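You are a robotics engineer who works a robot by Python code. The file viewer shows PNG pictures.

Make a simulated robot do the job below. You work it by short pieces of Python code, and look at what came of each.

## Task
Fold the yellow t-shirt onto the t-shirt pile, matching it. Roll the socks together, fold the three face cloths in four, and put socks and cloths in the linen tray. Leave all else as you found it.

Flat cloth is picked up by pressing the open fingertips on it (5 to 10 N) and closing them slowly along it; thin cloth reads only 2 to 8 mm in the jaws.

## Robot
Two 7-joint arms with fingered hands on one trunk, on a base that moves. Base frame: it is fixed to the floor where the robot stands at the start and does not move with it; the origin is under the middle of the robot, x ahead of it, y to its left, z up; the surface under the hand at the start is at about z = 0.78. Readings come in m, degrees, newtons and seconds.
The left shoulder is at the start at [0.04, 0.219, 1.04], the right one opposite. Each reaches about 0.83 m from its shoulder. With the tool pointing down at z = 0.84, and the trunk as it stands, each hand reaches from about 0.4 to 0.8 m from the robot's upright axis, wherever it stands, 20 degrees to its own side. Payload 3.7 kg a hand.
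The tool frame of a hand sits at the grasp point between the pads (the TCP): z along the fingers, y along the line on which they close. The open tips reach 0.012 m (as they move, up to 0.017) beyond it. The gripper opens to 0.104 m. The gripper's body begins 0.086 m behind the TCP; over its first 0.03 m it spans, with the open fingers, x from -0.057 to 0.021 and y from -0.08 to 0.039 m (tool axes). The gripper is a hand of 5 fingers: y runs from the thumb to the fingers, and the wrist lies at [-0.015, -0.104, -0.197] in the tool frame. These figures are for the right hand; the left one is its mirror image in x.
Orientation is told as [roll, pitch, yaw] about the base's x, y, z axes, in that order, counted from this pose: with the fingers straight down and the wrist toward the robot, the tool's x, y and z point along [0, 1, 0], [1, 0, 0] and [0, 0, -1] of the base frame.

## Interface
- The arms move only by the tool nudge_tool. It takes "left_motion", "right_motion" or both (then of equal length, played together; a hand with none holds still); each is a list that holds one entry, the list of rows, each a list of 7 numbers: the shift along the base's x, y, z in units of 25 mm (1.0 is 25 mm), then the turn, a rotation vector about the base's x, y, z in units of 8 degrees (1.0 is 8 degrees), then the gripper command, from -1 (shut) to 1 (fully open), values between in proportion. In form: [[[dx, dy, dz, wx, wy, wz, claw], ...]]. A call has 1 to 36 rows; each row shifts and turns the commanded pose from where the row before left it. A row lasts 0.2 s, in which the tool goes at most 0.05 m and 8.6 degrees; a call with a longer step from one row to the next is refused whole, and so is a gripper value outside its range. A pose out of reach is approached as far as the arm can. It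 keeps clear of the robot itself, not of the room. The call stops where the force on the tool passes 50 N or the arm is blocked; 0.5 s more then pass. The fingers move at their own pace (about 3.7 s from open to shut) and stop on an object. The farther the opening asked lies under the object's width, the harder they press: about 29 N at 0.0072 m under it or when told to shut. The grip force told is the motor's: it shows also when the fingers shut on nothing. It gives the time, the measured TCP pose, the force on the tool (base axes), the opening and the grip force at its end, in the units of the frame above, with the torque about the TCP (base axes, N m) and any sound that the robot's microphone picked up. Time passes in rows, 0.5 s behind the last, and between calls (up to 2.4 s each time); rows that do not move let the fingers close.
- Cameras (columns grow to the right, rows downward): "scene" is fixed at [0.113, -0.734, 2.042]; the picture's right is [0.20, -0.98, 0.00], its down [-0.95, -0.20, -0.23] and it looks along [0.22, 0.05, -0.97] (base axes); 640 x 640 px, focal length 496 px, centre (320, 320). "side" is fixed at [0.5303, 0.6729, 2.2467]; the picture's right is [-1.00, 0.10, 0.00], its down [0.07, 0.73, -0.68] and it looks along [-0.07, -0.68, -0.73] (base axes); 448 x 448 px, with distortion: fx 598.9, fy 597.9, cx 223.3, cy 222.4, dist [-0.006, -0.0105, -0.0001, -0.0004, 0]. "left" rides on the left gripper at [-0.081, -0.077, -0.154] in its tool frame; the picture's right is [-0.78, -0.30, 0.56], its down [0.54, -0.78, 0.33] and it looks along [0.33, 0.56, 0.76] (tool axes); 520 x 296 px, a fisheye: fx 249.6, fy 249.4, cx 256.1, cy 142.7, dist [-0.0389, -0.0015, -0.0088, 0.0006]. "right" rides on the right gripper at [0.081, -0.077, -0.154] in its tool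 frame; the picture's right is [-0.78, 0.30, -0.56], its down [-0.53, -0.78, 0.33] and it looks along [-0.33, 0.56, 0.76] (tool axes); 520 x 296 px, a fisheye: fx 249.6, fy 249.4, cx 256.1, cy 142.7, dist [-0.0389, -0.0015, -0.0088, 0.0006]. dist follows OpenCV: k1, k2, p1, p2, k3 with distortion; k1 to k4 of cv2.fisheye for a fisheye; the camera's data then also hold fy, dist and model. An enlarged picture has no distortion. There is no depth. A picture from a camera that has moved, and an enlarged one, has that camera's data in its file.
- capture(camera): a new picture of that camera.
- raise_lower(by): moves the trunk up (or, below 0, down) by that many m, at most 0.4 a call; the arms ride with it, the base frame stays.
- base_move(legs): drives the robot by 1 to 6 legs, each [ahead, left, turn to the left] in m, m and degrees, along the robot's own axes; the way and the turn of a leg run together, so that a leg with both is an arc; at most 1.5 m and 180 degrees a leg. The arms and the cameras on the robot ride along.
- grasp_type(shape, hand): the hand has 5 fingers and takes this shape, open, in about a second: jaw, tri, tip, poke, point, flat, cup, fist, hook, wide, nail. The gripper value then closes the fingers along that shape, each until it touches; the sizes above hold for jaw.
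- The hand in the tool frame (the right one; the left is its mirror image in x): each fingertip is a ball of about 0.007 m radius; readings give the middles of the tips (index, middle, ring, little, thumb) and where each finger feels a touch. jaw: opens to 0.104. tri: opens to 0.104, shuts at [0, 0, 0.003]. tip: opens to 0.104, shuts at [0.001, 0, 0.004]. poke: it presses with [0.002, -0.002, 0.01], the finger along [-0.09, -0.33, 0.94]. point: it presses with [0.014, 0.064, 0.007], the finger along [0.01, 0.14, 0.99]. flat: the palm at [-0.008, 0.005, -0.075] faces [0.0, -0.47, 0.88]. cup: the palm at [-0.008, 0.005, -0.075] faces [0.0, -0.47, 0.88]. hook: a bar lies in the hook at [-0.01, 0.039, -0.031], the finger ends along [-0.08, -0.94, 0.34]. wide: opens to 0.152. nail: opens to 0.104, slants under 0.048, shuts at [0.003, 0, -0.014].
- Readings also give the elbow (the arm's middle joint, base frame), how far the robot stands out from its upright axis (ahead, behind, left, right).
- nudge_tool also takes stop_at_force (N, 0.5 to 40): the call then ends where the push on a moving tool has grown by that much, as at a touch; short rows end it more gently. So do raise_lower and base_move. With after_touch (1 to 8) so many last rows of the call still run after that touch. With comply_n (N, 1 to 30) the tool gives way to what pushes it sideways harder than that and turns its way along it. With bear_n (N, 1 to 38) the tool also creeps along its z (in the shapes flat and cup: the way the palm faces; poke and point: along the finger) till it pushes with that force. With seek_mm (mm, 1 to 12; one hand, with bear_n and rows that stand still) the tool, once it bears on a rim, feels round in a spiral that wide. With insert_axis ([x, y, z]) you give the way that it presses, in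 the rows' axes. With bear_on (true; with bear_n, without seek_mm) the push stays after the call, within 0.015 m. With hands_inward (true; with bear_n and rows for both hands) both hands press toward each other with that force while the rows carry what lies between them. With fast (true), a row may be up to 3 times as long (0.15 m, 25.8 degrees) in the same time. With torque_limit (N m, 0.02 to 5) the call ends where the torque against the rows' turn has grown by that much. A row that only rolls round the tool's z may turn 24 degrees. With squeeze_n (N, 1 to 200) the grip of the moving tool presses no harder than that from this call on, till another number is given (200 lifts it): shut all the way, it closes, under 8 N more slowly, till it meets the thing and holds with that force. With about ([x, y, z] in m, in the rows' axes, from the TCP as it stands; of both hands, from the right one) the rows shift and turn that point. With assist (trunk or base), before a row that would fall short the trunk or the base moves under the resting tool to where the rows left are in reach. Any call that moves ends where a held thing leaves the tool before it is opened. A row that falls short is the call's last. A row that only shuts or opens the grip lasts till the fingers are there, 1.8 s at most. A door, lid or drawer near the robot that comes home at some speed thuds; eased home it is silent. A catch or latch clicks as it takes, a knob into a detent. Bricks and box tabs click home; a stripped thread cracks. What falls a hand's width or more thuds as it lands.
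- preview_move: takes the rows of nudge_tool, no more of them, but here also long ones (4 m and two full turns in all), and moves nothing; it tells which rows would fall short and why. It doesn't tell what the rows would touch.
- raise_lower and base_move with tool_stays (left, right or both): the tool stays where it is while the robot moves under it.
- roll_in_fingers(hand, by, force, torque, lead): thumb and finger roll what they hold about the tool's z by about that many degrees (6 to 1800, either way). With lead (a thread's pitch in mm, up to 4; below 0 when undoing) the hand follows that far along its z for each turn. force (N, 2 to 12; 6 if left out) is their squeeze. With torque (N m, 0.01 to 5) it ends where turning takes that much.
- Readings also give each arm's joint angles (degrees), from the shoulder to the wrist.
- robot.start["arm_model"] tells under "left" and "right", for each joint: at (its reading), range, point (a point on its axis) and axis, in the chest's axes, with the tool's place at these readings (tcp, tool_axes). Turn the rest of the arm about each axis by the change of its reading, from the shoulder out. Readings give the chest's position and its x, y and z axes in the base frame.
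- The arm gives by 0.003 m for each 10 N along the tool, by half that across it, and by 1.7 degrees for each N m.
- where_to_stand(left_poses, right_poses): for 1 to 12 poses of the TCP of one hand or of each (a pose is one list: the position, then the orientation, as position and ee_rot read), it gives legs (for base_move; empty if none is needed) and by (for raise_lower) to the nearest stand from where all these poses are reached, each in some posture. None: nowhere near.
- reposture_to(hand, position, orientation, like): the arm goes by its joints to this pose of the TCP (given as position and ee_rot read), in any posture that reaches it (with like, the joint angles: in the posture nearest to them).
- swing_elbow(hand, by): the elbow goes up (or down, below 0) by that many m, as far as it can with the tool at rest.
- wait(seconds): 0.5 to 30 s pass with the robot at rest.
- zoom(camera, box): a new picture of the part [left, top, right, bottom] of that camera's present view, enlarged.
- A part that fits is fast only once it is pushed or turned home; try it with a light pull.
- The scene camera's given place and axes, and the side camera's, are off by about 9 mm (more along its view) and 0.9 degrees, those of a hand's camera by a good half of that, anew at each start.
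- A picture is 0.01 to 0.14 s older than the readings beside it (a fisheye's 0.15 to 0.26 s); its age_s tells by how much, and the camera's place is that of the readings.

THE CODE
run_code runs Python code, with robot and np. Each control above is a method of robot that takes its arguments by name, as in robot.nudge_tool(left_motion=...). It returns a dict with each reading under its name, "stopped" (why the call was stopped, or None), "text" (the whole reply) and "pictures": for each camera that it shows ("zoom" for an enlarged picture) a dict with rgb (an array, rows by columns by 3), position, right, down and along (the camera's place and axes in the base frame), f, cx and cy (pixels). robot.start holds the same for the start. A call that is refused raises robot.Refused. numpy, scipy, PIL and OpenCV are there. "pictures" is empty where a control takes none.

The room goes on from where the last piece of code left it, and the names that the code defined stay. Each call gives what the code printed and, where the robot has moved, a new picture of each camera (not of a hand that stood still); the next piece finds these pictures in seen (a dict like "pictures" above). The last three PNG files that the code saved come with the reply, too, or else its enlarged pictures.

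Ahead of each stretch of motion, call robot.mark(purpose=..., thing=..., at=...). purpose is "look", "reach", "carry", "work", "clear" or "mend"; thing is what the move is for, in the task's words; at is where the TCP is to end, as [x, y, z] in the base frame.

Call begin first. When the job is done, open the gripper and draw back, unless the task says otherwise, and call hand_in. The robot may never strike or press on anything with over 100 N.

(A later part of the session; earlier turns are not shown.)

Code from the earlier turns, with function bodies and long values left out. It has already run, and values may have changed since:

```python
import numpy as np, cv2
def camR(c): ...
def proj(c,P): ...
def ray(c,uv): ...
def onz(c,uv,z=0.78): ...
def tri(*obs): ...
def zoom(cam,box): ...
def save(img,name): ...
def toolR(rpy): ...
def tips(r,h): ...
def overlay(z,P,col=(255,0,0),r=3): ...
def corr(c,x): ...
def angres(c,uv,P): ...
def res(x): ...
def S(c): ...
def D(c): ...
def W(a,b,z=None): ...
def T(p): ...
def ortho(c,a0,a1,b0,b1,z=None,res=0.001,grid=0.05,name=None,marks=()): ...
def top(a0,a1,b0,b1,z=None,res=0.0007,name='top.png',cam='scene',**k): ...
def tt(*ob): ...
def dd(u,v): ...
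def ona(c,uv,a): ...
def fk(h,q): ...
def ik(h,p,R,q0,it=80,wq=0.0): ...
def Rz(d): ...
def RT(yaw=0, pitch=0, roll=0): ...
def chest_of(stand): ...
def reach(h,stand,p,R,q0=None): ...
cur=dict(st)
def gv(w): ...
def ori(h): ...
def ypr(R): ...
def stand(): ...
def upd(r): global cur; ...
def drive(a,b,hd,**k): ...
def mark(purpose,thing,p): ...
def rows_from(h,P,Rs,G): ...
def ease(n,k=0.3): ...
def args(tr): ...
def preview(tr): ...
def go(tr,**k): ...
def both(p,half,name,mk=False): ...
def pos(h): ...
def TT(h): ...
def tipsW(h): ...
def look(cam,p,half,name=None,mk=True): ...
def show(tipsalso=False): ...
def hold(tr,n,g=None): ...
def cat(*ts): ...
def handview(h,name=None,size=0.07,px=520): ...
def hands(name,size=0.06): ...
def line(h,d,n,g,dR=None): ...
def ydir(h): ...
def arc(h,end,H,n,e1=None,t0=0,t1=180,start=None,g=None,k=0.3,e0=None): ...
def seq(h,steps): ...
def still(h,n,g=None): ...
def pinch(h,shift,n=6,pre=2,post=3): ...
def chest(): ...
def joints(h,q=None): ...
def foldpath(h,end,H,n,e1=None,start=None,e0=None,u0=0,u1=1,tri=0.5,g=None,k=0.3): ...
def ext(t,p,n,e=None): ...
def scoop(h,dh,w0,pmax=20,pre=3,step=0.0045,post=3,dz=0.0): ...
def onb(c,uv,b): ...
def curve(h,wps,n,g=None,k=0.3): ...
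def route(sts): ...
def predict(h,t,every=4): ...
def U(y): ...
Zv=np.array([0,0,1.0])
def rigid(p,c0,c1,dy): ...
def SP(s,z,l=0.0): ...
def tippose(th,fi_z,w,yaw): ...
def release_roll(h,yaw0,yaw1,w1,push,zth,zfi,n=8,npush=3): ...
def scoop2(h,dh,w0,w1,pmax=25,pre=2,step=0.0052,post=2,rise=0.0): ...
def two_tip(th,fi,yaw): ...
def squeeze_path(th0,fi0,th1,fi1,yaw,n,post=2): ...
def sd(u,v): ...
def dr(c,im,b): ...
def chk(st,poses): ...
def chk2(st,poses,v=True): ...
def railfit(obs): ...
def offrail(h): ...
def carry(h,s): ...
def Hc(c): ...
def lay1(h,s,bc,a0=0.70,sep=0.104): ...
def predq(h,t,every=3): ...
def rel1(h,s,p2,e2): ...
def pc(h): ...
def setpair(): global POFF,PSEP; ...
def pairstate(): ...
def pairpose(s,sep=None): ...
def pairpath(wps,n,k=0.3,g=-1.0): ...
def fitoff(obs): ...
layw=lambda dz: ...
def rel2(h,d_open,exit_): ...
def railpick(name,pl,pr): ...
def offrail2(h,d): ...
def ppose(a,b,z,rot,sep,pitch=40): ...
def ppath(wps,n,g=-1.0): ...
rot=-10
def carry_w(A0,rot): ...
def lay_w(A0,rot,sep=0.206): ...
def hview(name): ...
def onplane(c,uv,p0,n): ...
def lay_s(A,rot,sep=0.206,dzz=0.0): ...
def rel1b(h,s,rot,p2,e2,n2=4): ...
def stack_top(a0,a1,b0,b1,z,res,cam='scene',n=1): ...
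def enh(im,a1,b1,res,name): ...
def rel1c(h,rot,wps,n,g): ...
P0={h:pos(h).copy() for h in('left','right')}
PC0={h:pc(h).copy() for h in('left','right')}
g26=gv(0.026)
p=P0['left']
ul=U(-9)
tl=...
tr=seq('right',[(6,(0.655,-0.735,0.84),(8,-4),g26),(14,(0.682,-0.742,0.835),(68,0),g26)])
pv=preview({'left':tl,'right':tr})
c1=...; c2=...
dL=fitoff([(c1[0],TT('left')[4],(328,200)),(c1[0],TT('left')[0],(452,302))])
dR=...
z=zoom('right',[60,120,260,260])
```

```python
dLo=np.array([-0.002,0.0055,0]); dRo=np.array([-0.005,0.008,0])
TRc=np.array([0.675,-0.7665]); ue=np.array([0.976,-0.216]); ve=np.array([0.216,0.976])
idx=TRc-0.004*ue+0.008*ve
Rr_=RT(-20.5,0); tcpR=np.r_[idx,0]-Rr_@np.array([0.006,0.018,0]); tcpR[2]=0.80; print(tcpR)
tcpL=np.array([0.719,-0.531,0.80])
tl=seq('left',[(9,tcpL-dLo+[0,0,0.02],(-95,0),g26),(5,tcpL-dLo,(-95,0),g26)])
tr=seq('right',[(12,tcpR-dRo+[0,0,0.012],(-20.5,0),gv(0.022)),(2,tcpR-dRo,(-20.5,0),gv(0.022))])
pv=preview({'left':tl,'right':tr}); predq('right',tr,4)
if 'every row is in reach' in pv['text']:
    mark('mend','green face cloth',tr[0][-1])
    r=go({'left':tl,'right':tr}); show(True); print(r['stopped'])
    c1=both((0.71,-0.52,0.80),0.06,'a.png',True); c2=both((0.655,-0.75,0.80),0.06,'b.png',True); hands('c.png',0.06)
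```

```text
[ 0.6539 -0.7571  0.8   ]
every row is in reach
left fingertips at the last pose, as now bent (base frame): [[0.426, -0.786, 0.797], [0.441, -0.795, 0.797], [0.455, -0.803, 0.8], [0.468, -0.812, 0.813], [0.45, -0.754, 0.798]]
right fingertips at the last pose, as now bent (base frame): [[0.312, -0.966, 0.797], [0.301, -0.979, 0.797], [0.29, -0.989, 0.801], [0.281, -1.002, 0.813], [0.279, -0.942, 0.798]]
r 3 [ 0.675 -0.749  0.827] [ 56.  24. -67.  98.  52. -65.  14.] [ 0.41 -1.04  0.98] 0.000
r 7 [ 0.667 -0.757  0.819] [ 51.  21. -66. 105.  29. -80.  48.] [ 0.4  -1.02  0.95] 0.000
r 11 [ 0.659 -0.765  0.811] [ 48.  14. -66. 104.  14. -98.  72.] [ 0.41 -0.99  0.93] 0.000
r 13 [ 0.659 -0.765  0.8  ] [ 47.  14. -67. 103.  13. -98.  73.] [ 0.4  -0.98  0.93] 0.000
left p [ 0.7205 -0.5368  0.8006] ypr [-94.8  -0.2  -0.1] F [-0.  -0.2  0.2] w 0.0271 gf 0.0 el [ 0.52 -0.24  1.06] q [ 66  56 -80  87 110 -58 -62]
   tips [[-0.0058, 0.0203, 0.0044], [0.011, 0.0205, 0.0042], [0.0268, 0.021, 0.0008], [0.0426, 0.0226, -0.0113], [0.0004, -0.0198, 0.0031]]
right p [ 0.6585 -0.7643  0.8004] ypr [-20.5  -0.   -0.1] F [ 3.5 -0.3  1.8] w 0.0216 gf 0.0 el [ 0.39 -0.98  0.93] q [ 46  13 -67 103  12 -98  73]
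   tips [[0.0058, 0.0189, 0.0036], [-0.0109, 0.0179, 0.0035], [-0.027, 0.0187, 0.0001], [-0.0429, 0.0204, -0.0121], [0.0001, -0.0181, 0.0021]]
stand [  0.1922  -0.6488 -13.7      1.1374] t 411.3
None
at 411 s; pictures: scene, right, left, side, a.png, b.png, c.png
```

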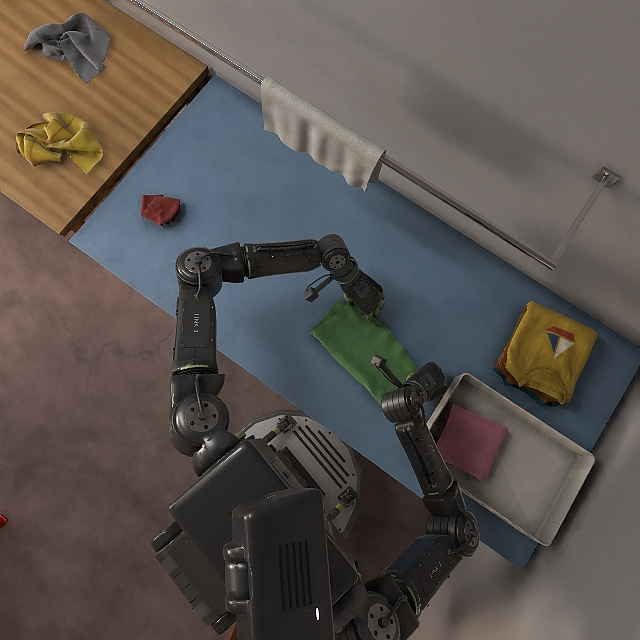

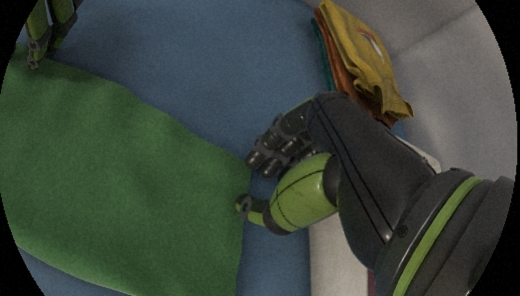

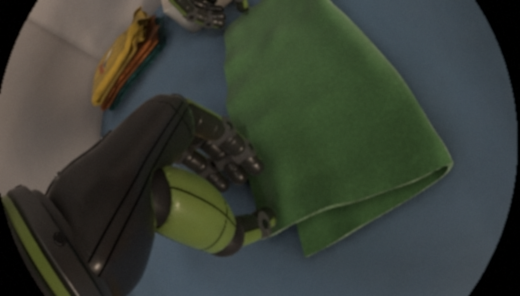

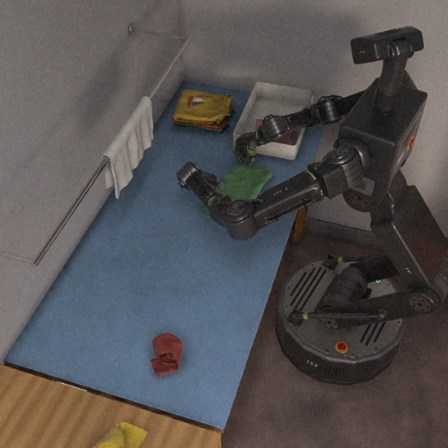

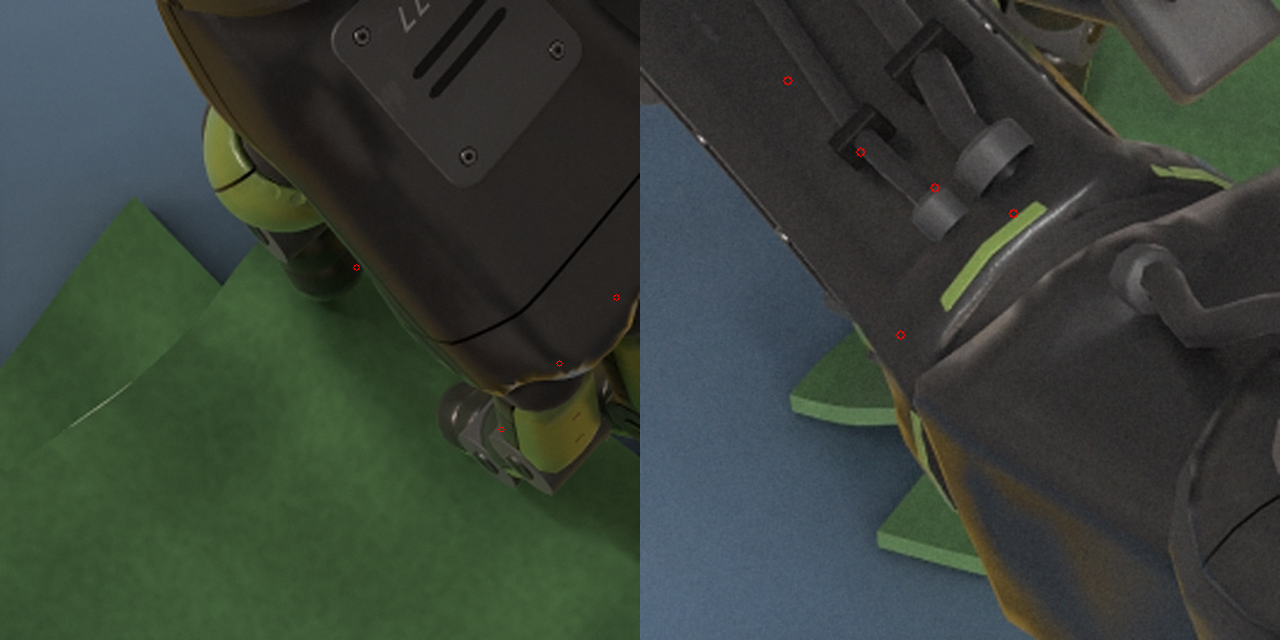

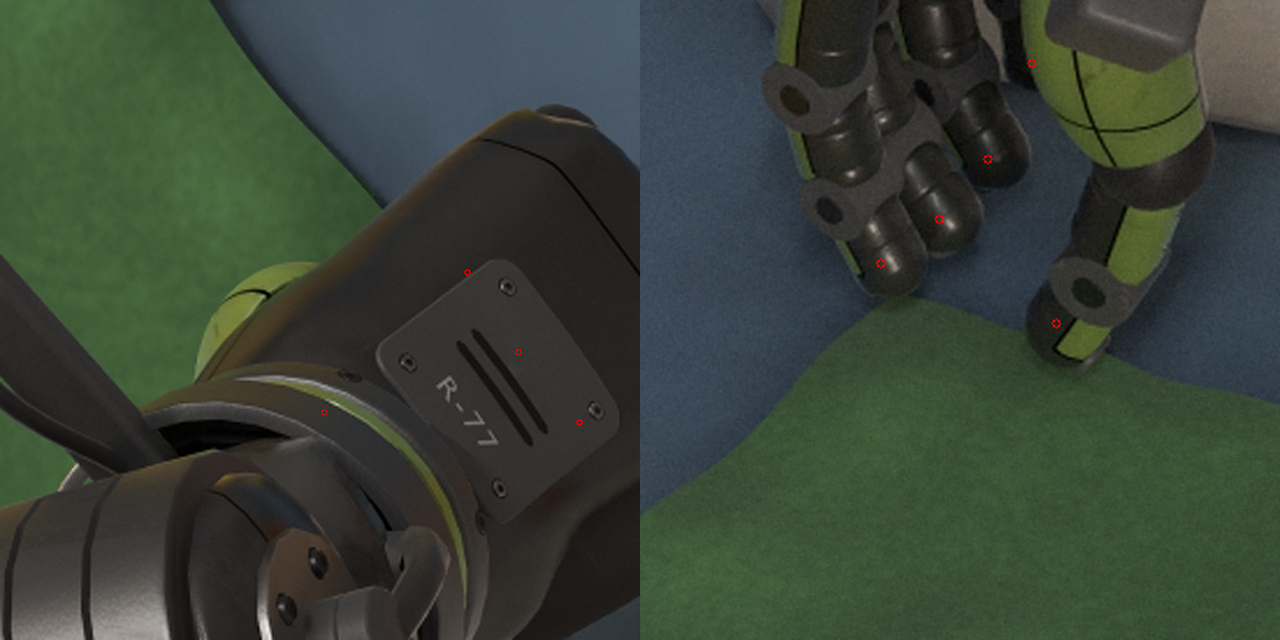

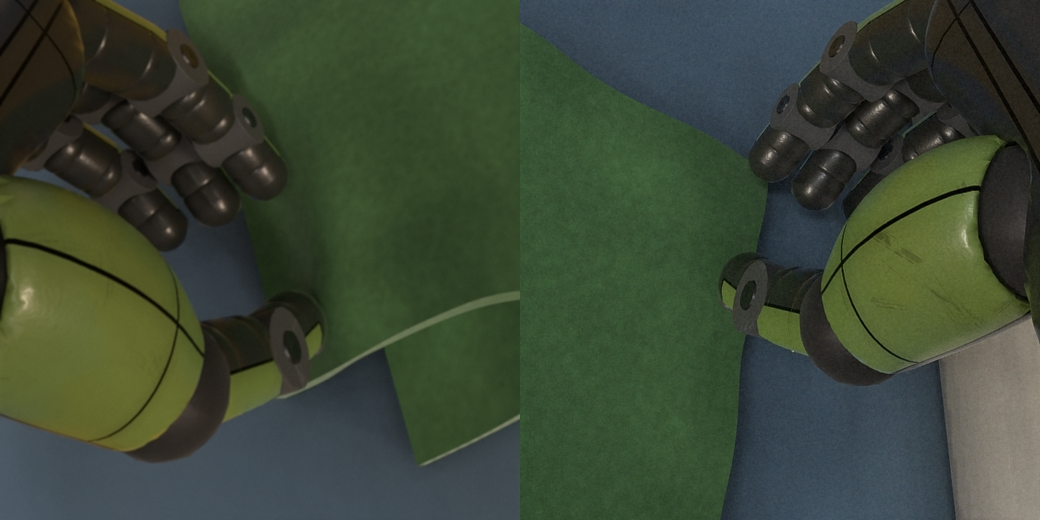

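```python
tl=hold(curve('left',[(pos('left')+[0,0,-0.005],None)],3),4)
tr=hold(curve('right',[(pos('right')+[-0.002,0.0052,-0.001],(-17.5,0)),(pos('right')+[-0.002,0.0052,-0.007],(-17.5,0))],3),4)
r=go({'left':tl,'right':tr},bear_n=7); show(False)
if min(cur['left_force'][2],cur['right_force'][2])>4:
    r=go({'left':pinch('left',0,6,1,3),'right':pinch('right',-0.009,6,1,3)},bear_n=7); show(True)
    P0={h:pos(h).copy() for h in('left','right')}; print(P0)
    r=go({h:curve(h,[(pos(h)+0.04*Zv-0.022*U(-11),None)],5) for h in('left','right')}); show(False)
c1=both((0.69,-0.52,0.80),0.08,'a.png',False); c2=both((0.64,-0.745,0.80),0.08,'b.png',False); hands('c.png',0.09)
```

```text
left p [ 0.7204 -0.538   0.7909] ypr [-94.8  -0.    0.1] F [-0.9  0.1  7.1] w 0.0249 gf 0.0 el [ 0.52 -0.25  1.06] q [ 64  55 -80  86 110 -57 -64]
right p [ 0.6565 -0.7588  0.7904] ypr [-17.5   0.2   0.2] F [ 3.2 -0.   6.5] w 0.0207 gf 0.2 el [ 0.39 -0.98  0.92] q [ 46  14 -68 103  12 -95  72]
stand [  0.1922  -0.6488 -13.7      1.1374] t 413.2
left p [ 0.7211 -0.5387  0.7904] ypr [-94.8   0.1   0.1] F [ 0.8 -1.9  4.3] w 0.0 gf 29.1 el [ 0.52 -0.25  1.06] q [ 64  55 -80  86 110 -57 -64]
   tips [[-0.0075, 0.0007, 0.0039], [0.0116, -0.0019, 0.0008], [0.0268, -0.0011, 0.0004], [0.043, 0.002, -0.0111], [0.0019, 0.0077, -0.0016]]
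right p [ 0.6491 -0.7564  0.7882] ypr [-17.5   0.4   0.2] F [ 3.9 -0.3  7. ] w 0.0 gf 29.7 el [ 0.38 -0.98  0.92] q [ 45  14 -68 104  11 -96  72]
   tips [[0.0055, 0.0017, 0.0044], [-0.0124, 0.0004, 0.0031], [-0.0281, -0.0005, 0.0007], [-0.0416, 0.0016, -0.0121], [-0.0018, 0.0034, 0.0008]]
stand [  0.1922  -0.6488 -13.7      1.1373] t 415.6
{'left': array([ 0.7211, -0.5387,  0.7904]), 'right': array([ 0.6491, -0.7564,  0.7882])}
left p [ 0.699  -0.533   0.8279] ypr [-94.8  -0.2   0. ] F [ 0.  -0.5 -0.3] w 0.0 gf 3.1 el [ 0.5  -0.23  1.07] q [ 67  60 -79  95 108 -59 -57]
right p [ 0.6265 -0.752   0.826 ] ypr [-17.5   0.2   0.1] F [ 3.1 -0.4  1.5] w 0.0 gf 2.6 el [ 0.39 -0.98  0.93] q [  46   14  -66  112   13 -104   72]
stand [  0.1922  -0.6488 -13.7      1.1373] t 417.2
at 418 s; pictures: scene, right, left, side, a.png, b.png, c.png
```

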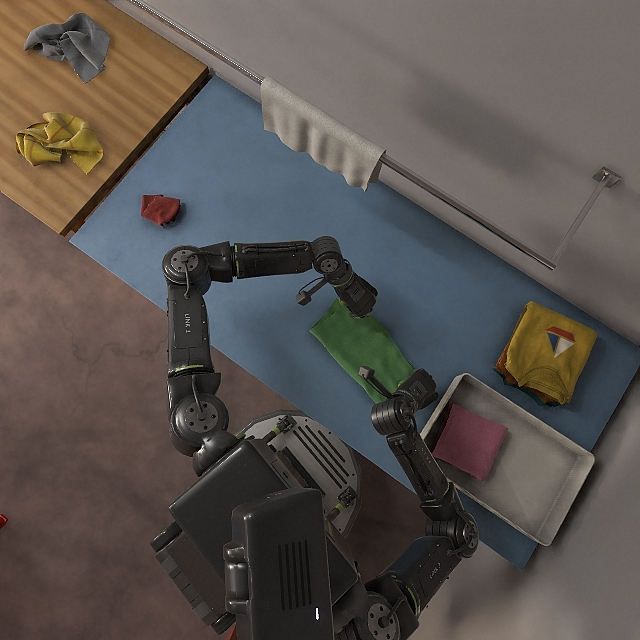

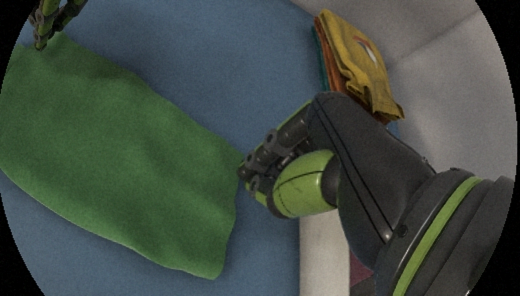

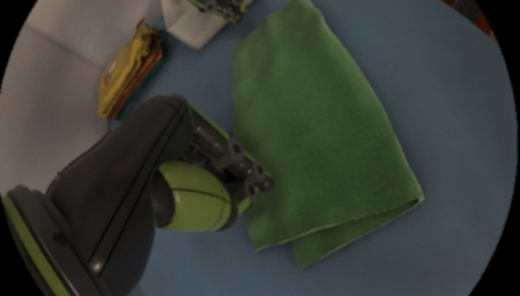

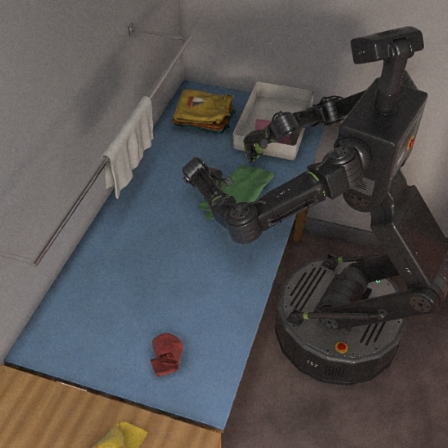

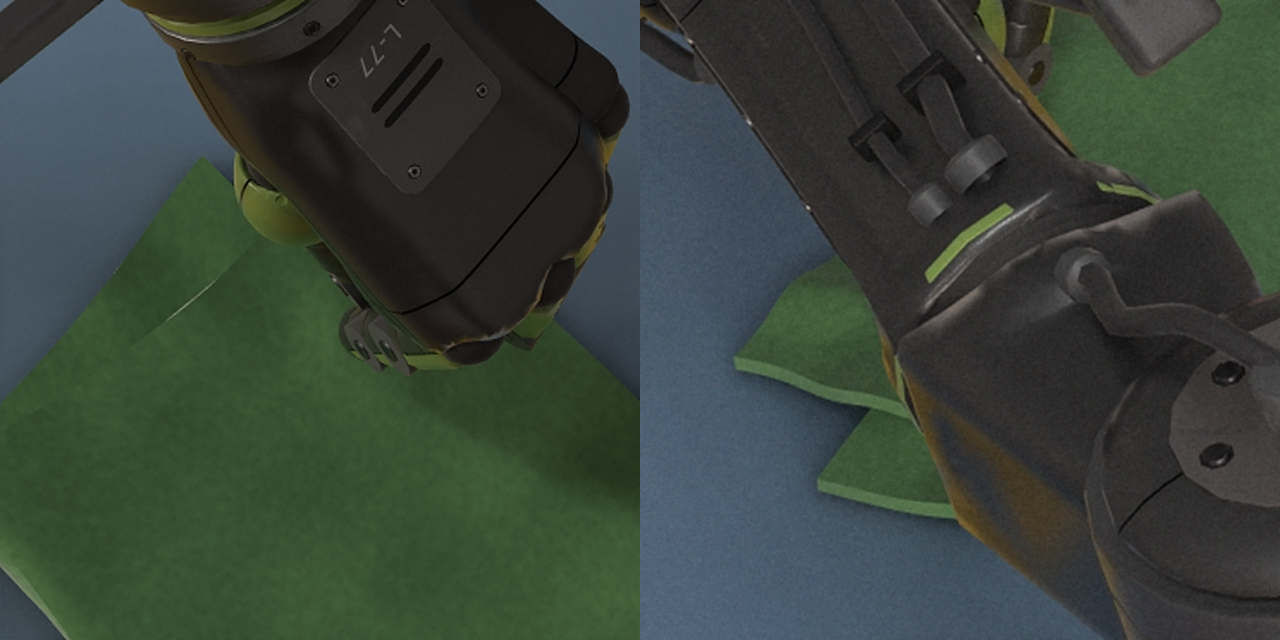

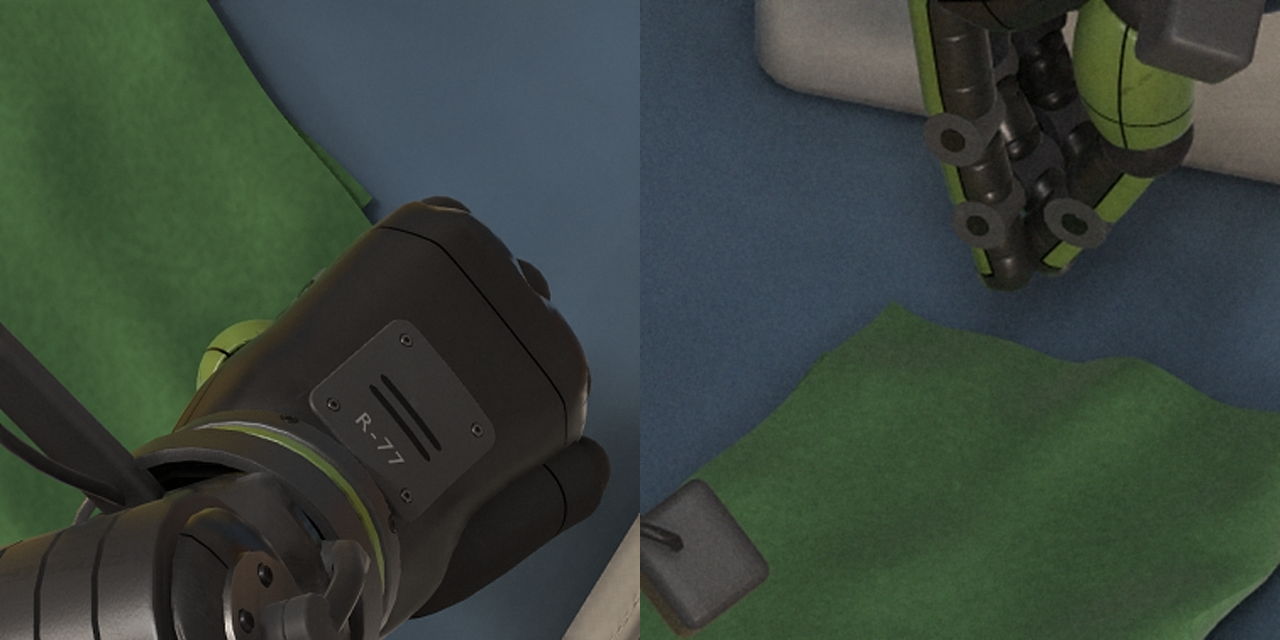

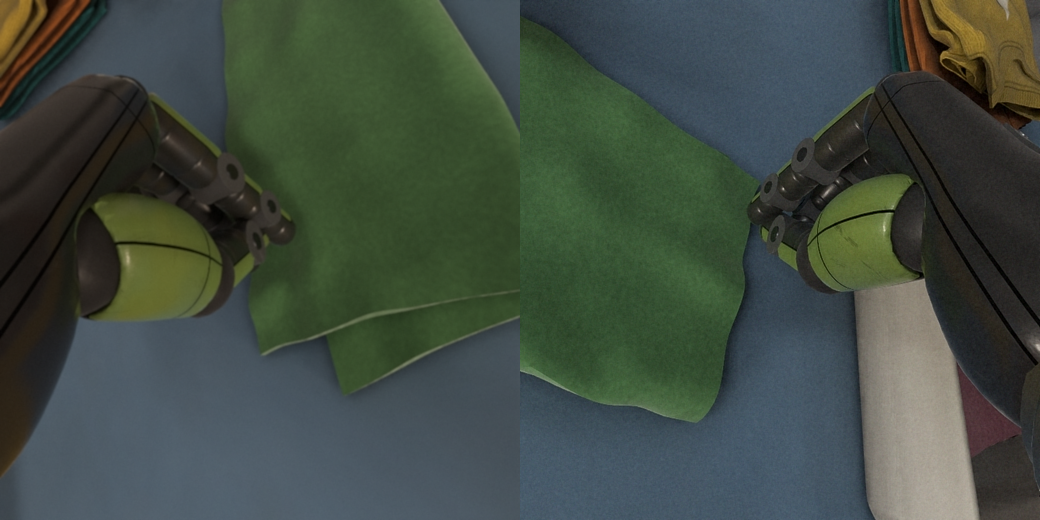

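```python
top(0.52,0.80,-0.80,-0.44,z=0.789,res=0.0004,name='a.png'); top(0.52,0.80,-0.80,-0.44,z=0.789,res=0.0004,name='b.png',cam='side')
print('LR',T(onz(c2[0],(372,203),0.787)),'TR',T(onz(c2[1],sd(893,303),0.789)),'TL',T(onz(c1[1],sd(735,357),0.789)),'LL',T(onz(c1[1],sd(818,480),0.787)),T(onz(c1[0],(204,157),0.787)))
```

```text
LR [ 0.6747 -0.7385  0.787 ] TR [ 0.6651 -0.7599  0.789 ] TL [ 0.7449 -0.5015  0.789 ] LL [ 0.7119 -0.4696  0.787 ] [ 0.7112 -0.4688  0.787 ]
at 418 s; pictures: a.png, b.png
```

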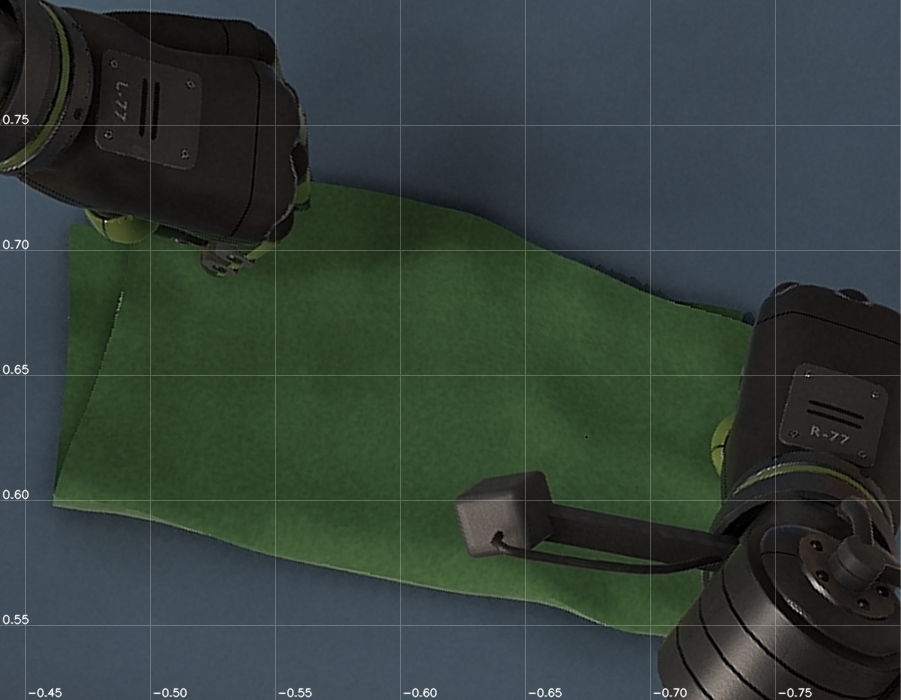

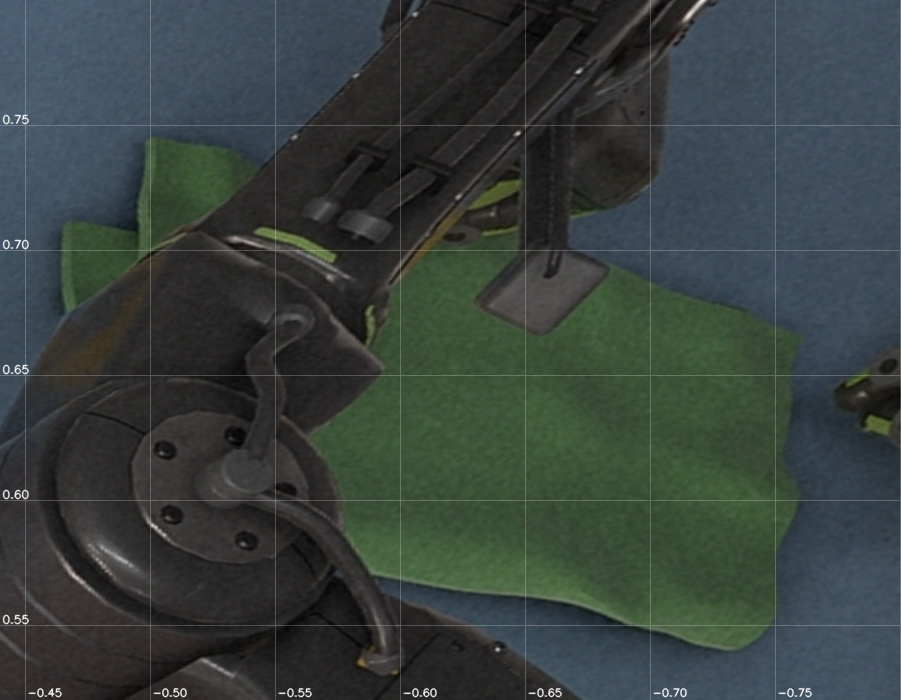

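```python
g56=gv(0.056)
tcpL=np.array([0.722,-0.543,0.80])-dLo
tl=seq('left',[(7,tcpL+[0,0,0.018],(-100.5,0),g56),(5,tcpL,(-100.5,0),g56)])
tr=seq('right',[(12,(0.64,-0.745,0.875),(10,0),gv(0.05))])
pv=preview({'left':tl,'right':tr}); predq('right',tr,6)
if 'every row is in reach' in pv['text']:
    mark('mend','green face cloth',tcpL)
    r=go({'left':tl,'right':tr}); show(False); print(r['stopped'])
    c1=both((0.71,-0.54,0.80),0.07,'a.png',True); handview('left','b.png',0.07)
```

```text
every row is in reach
left fingertips at the last pose, as now bent (base frame): [[0.431, -0.781, 0.797], [0.449, -0.789, 0.799], [0.46, -0.801, 0.801], [0.472, -0.813, 0.813], [0.438, -0.789, 0.804]]
right fingertips at the last pose, as now bent (base frame): [[0.292, -0.924, 0.871], [0.282, -0.942, 0.873], [0.281, -0.959, 0.875], [0.28, -0.973, 0.888], [0.285, -0.931, 0.876]]
r 5 [ 0.633 -0.748  0.85 ] [ 49.  17. -64. 114.  21. -97.  61.] [ 0.4  -1.    0.94] 0.000
r 11 [ 0.64  -0.745  0.875] [ 53.  19. -62. 114.  31. -91.  49.] [ 0.41 -1.02  0.96] 0.000
left p [ 0.725  -0.5484  0.8002] ypr [-100.4   -0.    -0.3] F [ 0.1 -0.6  0.2] w 0.0561 gf 0.1 el [ 0.53 -0.26  1.05] q [ 65  52 -78  83 110 -63 -68]
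right p [ 0.6405 -0.7444  0.8757] ypr [10.2 -0.  -0.1] F [2.4 0.  1.3] w 0.0499 gf 0.1 el [ 0.4  -1.01  0.96] q [ 53  19 -62 114  31 -91  49]
stand [  0.1922  -0.6489 -13.7      1.1371] t 420.4
None
at 420 s; pictures: scene, right, left, side, a.png, b.png
```

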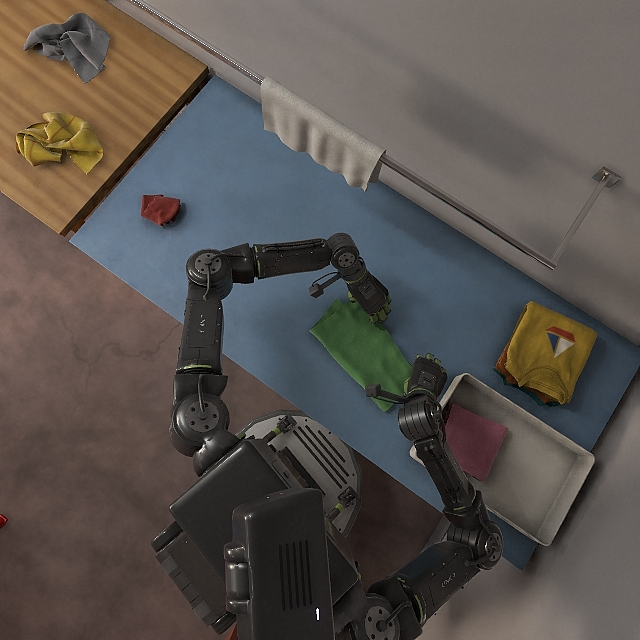

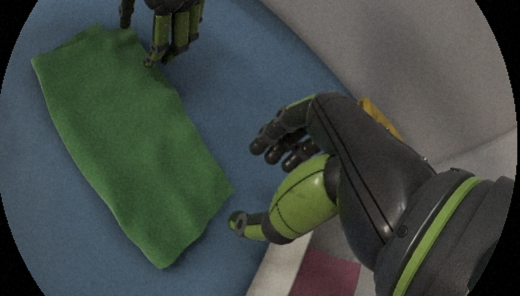

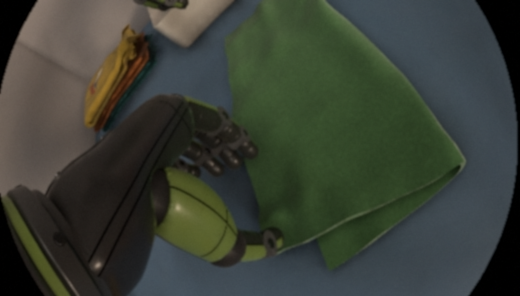

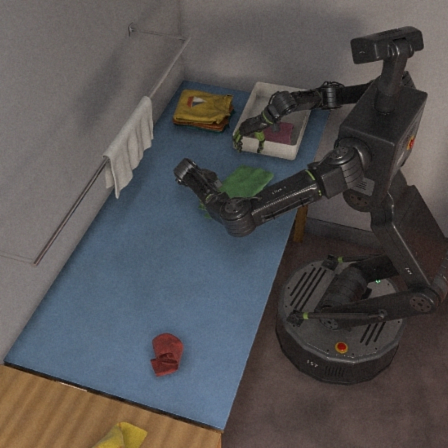

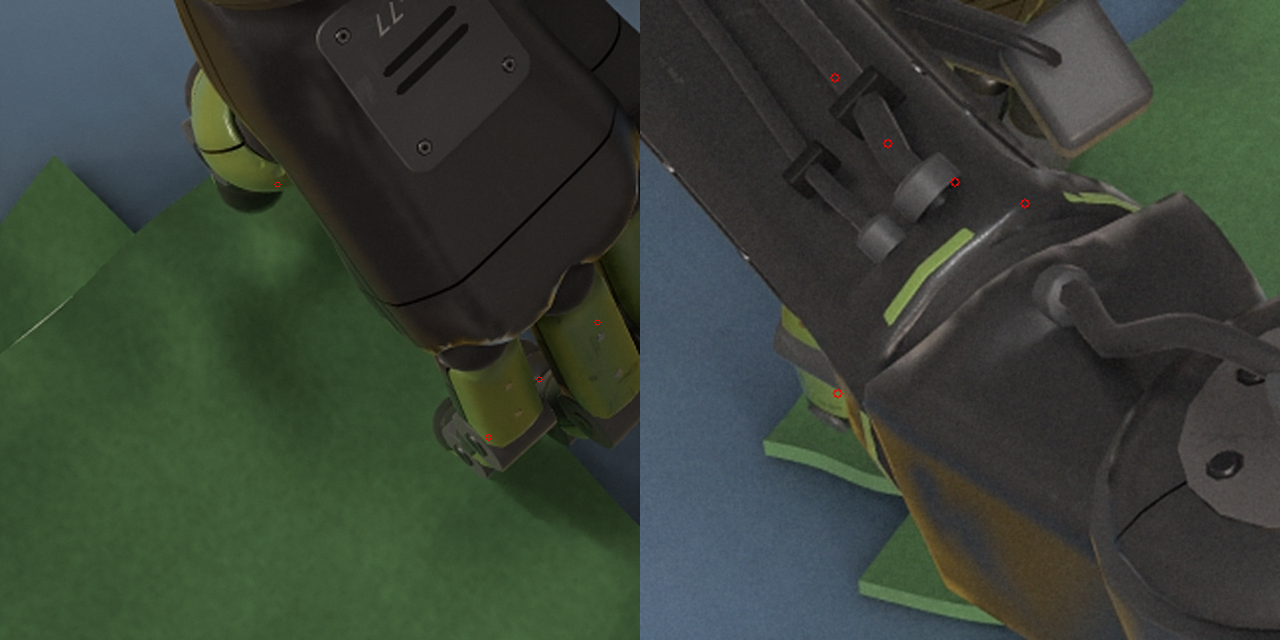

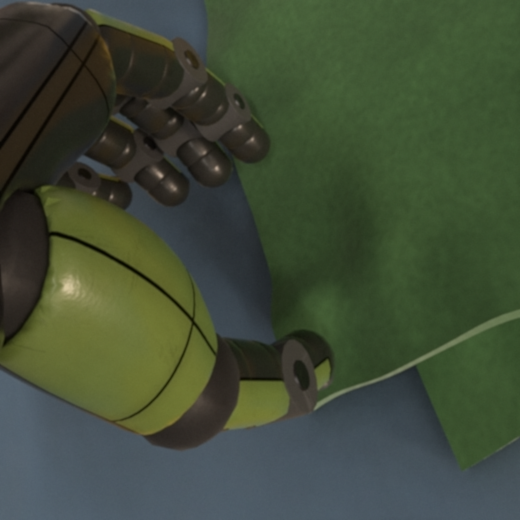

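```python
tl=hold(curve('left',[(pos('left')+[-0.0045,-0.003,-0.001],None),(pos('left')+[-0.0045,-0.003,-0.006],None)],3),5)
r=go({'left':tl},bear_n=8); show(False)
if cur['left_force'][2]>4:
    r=go({'left':pinch('left',0,11,1,3)},bear_n=8); show(True)
    P0={'left':pos('left').copy()}
    r=go({'left':curve('left',[(pos('left')+0.045*Zv-0.022*U(-11)+[0,-0.004,0],None)],5)}); show(False)
c1=both((0.69,-0.54,0.80),0.10,'a.png',False); hands('c.png',0.12)
```

```text
left p [ 0.7202 -0.5516  0.7911] ypr [-100.8    0.2    0.2] F [-0.6  1.2  9.8] w 0.057 gf 0.0 el [ 0.53 -0.26  1.05] q [ 64  52 -78  83 110 -61 -68]
right p [ 0.64   -0.7445  0.8756] ypr [10.1 -0.  -0.1] F [ 2.2 -0.1  1.2] w 0.0499 gf 0.1 el [ 0.4  -1.01  0.96] q [ 53  19 -62 114  31 -91  49]
stand [  0.1922  -0.6488 -13.7      1.1371] t 422.5
left p [ 0.7209 -0.5527  0.7913] ypr [-100.9    0.2    0.2] F [ 0.6 -1.2  7.7] w 0.0 gf 29.4 el [ 0.53 -0.26  1.05] q [ 64  52 -78  83 110 -62 -68]
   tips [[-0.0074, 0.0051, 0.0056], [0.0076, 0.0026, 0.0044], [0.0275, 0.0001, 0.0004], [0.0438, 0.0011, -0.012], [0.0001, -0.0105, 0.0031]]
right p [ 0.6403 -0.7447  0.8755] ypr [10.1 -0.  -0.1] F [ 2.3 -0.2  1.3] w 0.0499 gf 0.0 el [ 0.4  -1.01  0.96] q [ 53  19 -62 114  31 -91  49]
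   tips [[0.0059, 0.0324, 0.0036], [-0.0102, 0.032, 0.0044], [-0.028, 0.0322, 0.0], [-0.0422, 0.0341, -0.0114], [0.0001, -0.0332, 0.0027]]
stand [  0.1922  -0.6488 -13.7      1.1371] t 427.9
left p [ 0.698  -0.5512  0.8317] ypr [-100.9    0.     0.1] F [-0.1 -0.4  0.1] w 0.0 gf 28.9 el [ 0.52 -0.24  1.06] q [ 66  56 -76  93 108 -63 -61]
right p [ 0.6404 -0.7446  0.8754] ypr [10.1 -0.  -0.1] F [ 2.3 -0.3  1.2] w 0.0499 gf 0.0 el [ 0.4  -1.01  0.96] q [ 53  19 -62 114  31 -91  49]
stand [  0.1922  -0.6489 -13.7      1.137 ] t 430.0
at 430 s; pictures: scene, left, side, a.png, c.png
```

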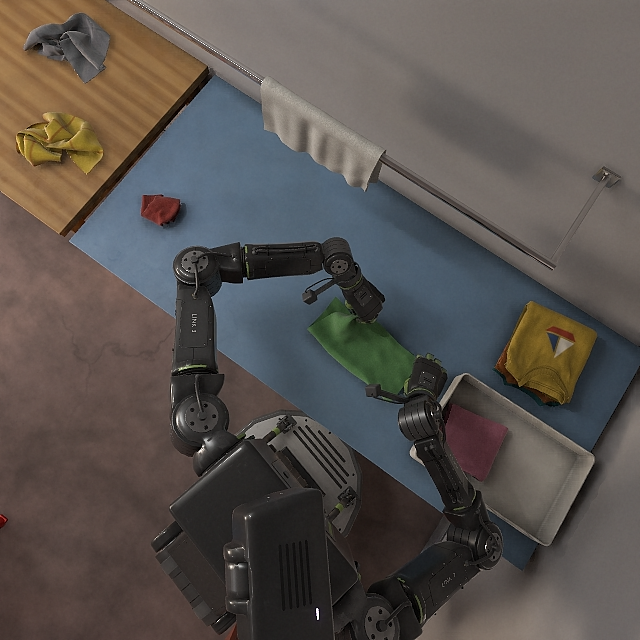

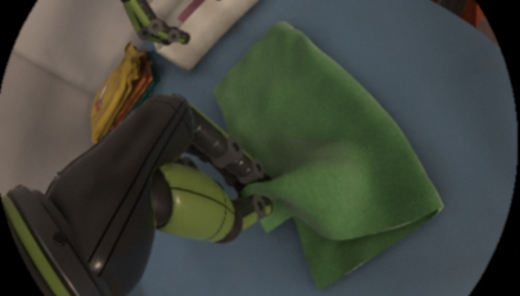

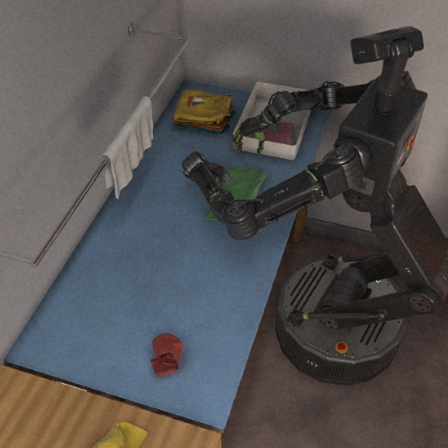

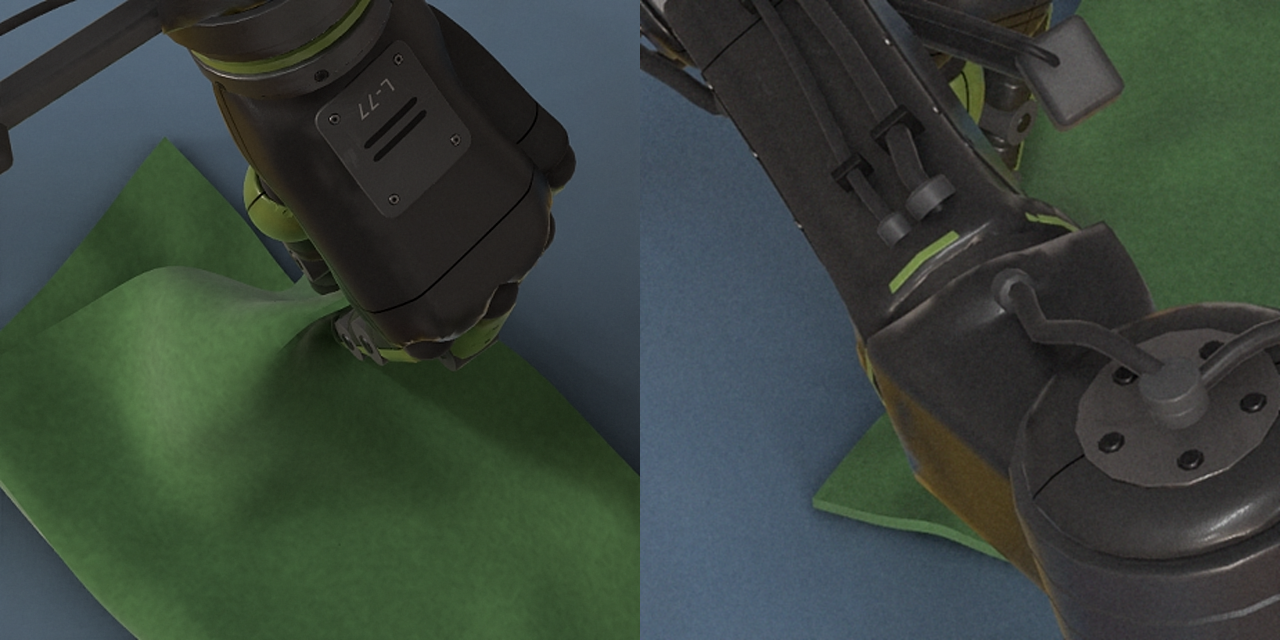

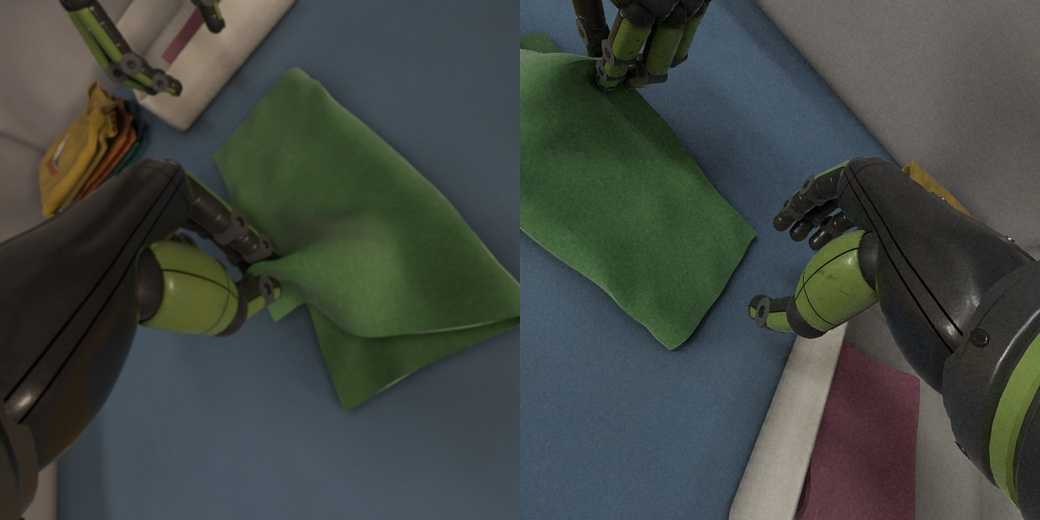

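```python
top(0.52,0.80,-0.80,-0.44,z=0.789,res=0.0004,name='a.png'); top(0.52,0.80,-0.80,-0.44,z=0.789,res=0.0004,name='b.png',cam='side'); print(pc('left')+dLo)
L,Rr=hview('c.png')
```

```text
[ 0.6968 -0.5424  0.8277]
at 430 s; pictures: a.png, b.png, c.png
```

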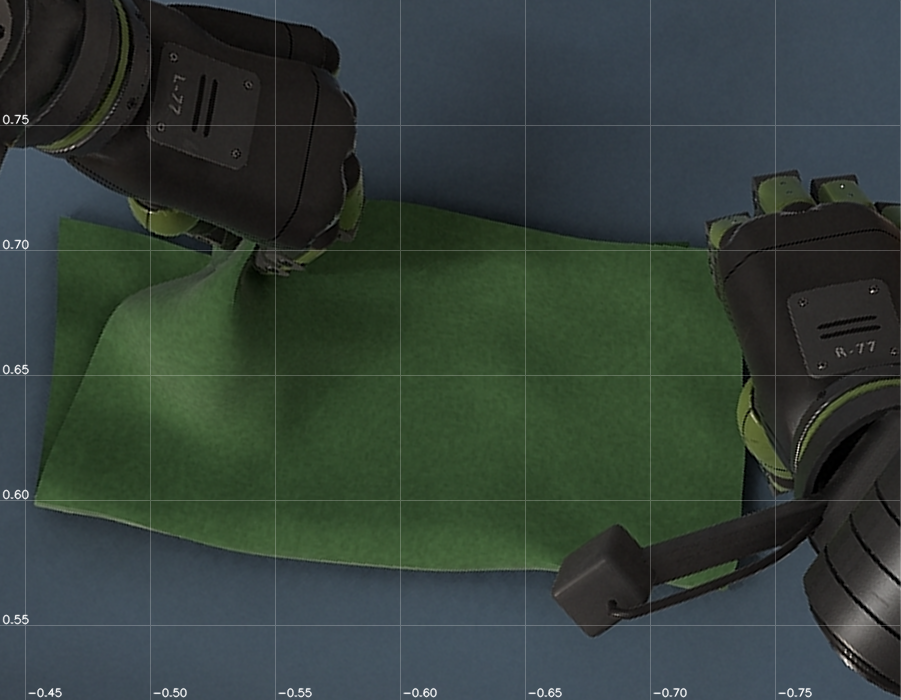

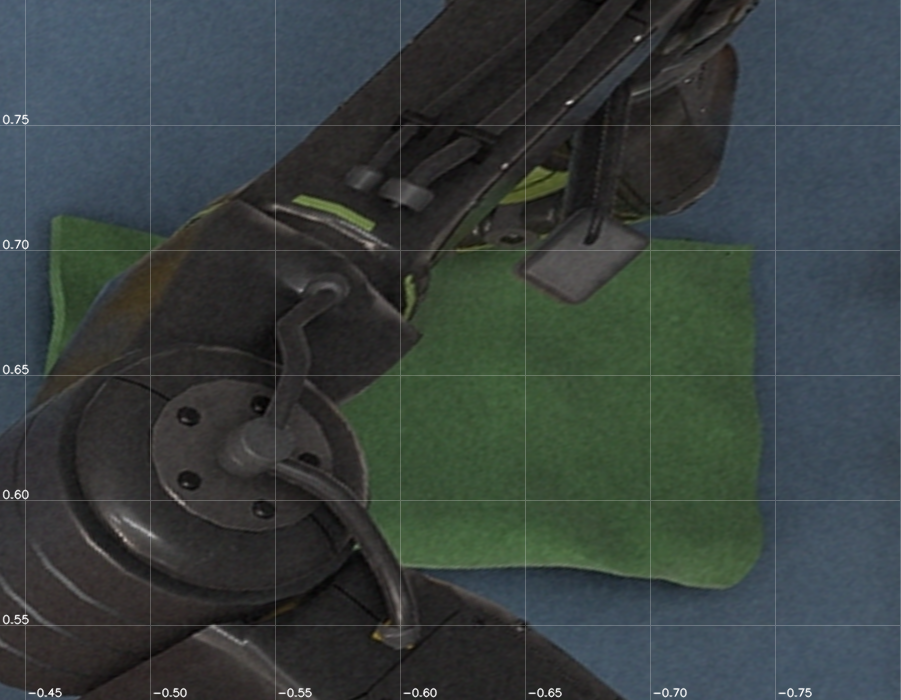

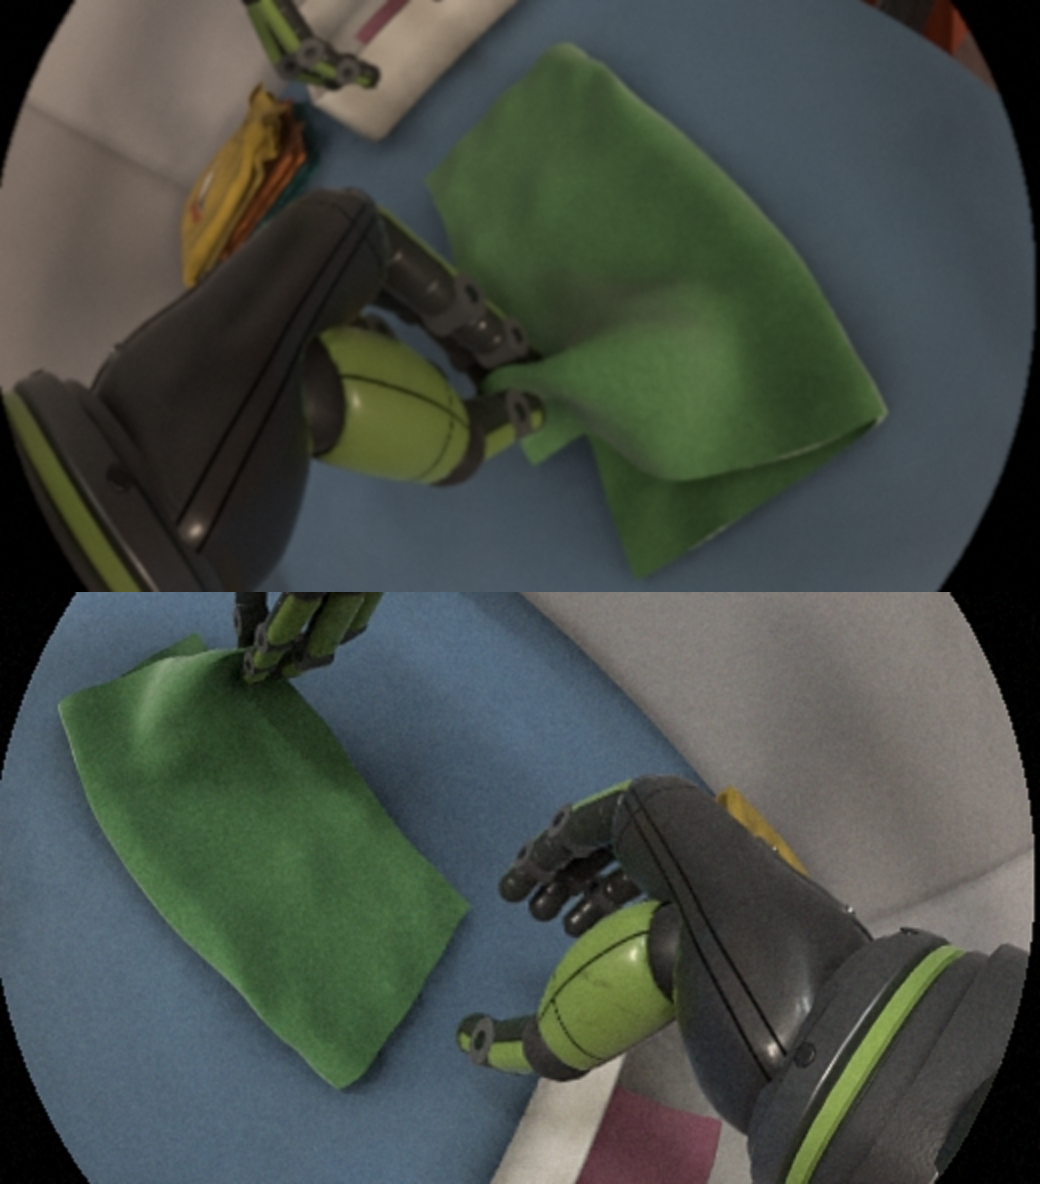

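```python
off=pos('left')-(pc('left')+dLo)
tl=curve('left',[(np.array([0.66,-0.55,0.862])+off,(-102,0)),(np.array([0.612,-0.553,0.882])+off,(-105,0))],8)
pv=preview({'left':tl})
if 'every row is in reach' in pv['text']:
    mark('mend','green face cloth',tl[0][-1])
    r=go({'left':tl}); show(False); print(r['stopped'])
    c1=both((0.65,-0.63,0.82),0.16,'a.png',False); top(0.52,0.80,-0.80,-0.44,z=0.789,res=0.0004,name='b.png'); L,Rr=hview('c.png')
```

```text
every row is in reach
left fingertips at the last pose, as now bent (base frame): [[0.324, -0.752, 0.882], [0.338, -0.759, 0.883], [0.354, -0.769, 0.887], [0.366, -0.78, 0.899], [0.34, -0.743, 0.884]]
left p [ 0.613  -0.5619  0.8858] ypr [-104.6    0.2   -0.1] F [ 0.  -0.5  0. ] w 0.0 gf 28.9 el [ 0.49 -0.21  1.09] q [ 70  64 -76 115 107 -63 -48]
right p [ 0.6404 -0.7446  0.8753] ypr [10.1 -0.  -0.1] F [ 2.4 -0.2  1.2] w 0.0499 gf 0.1 el [ 0.4  -1.01  0.96] q [ 53  19 -62 114  31 -91  49]
stand [  0.1922  -0.6489 -13.7      1.1376] t 432.0
None
at 432 s; pictures: scene, left, side, a.png, b.png, c.png
```

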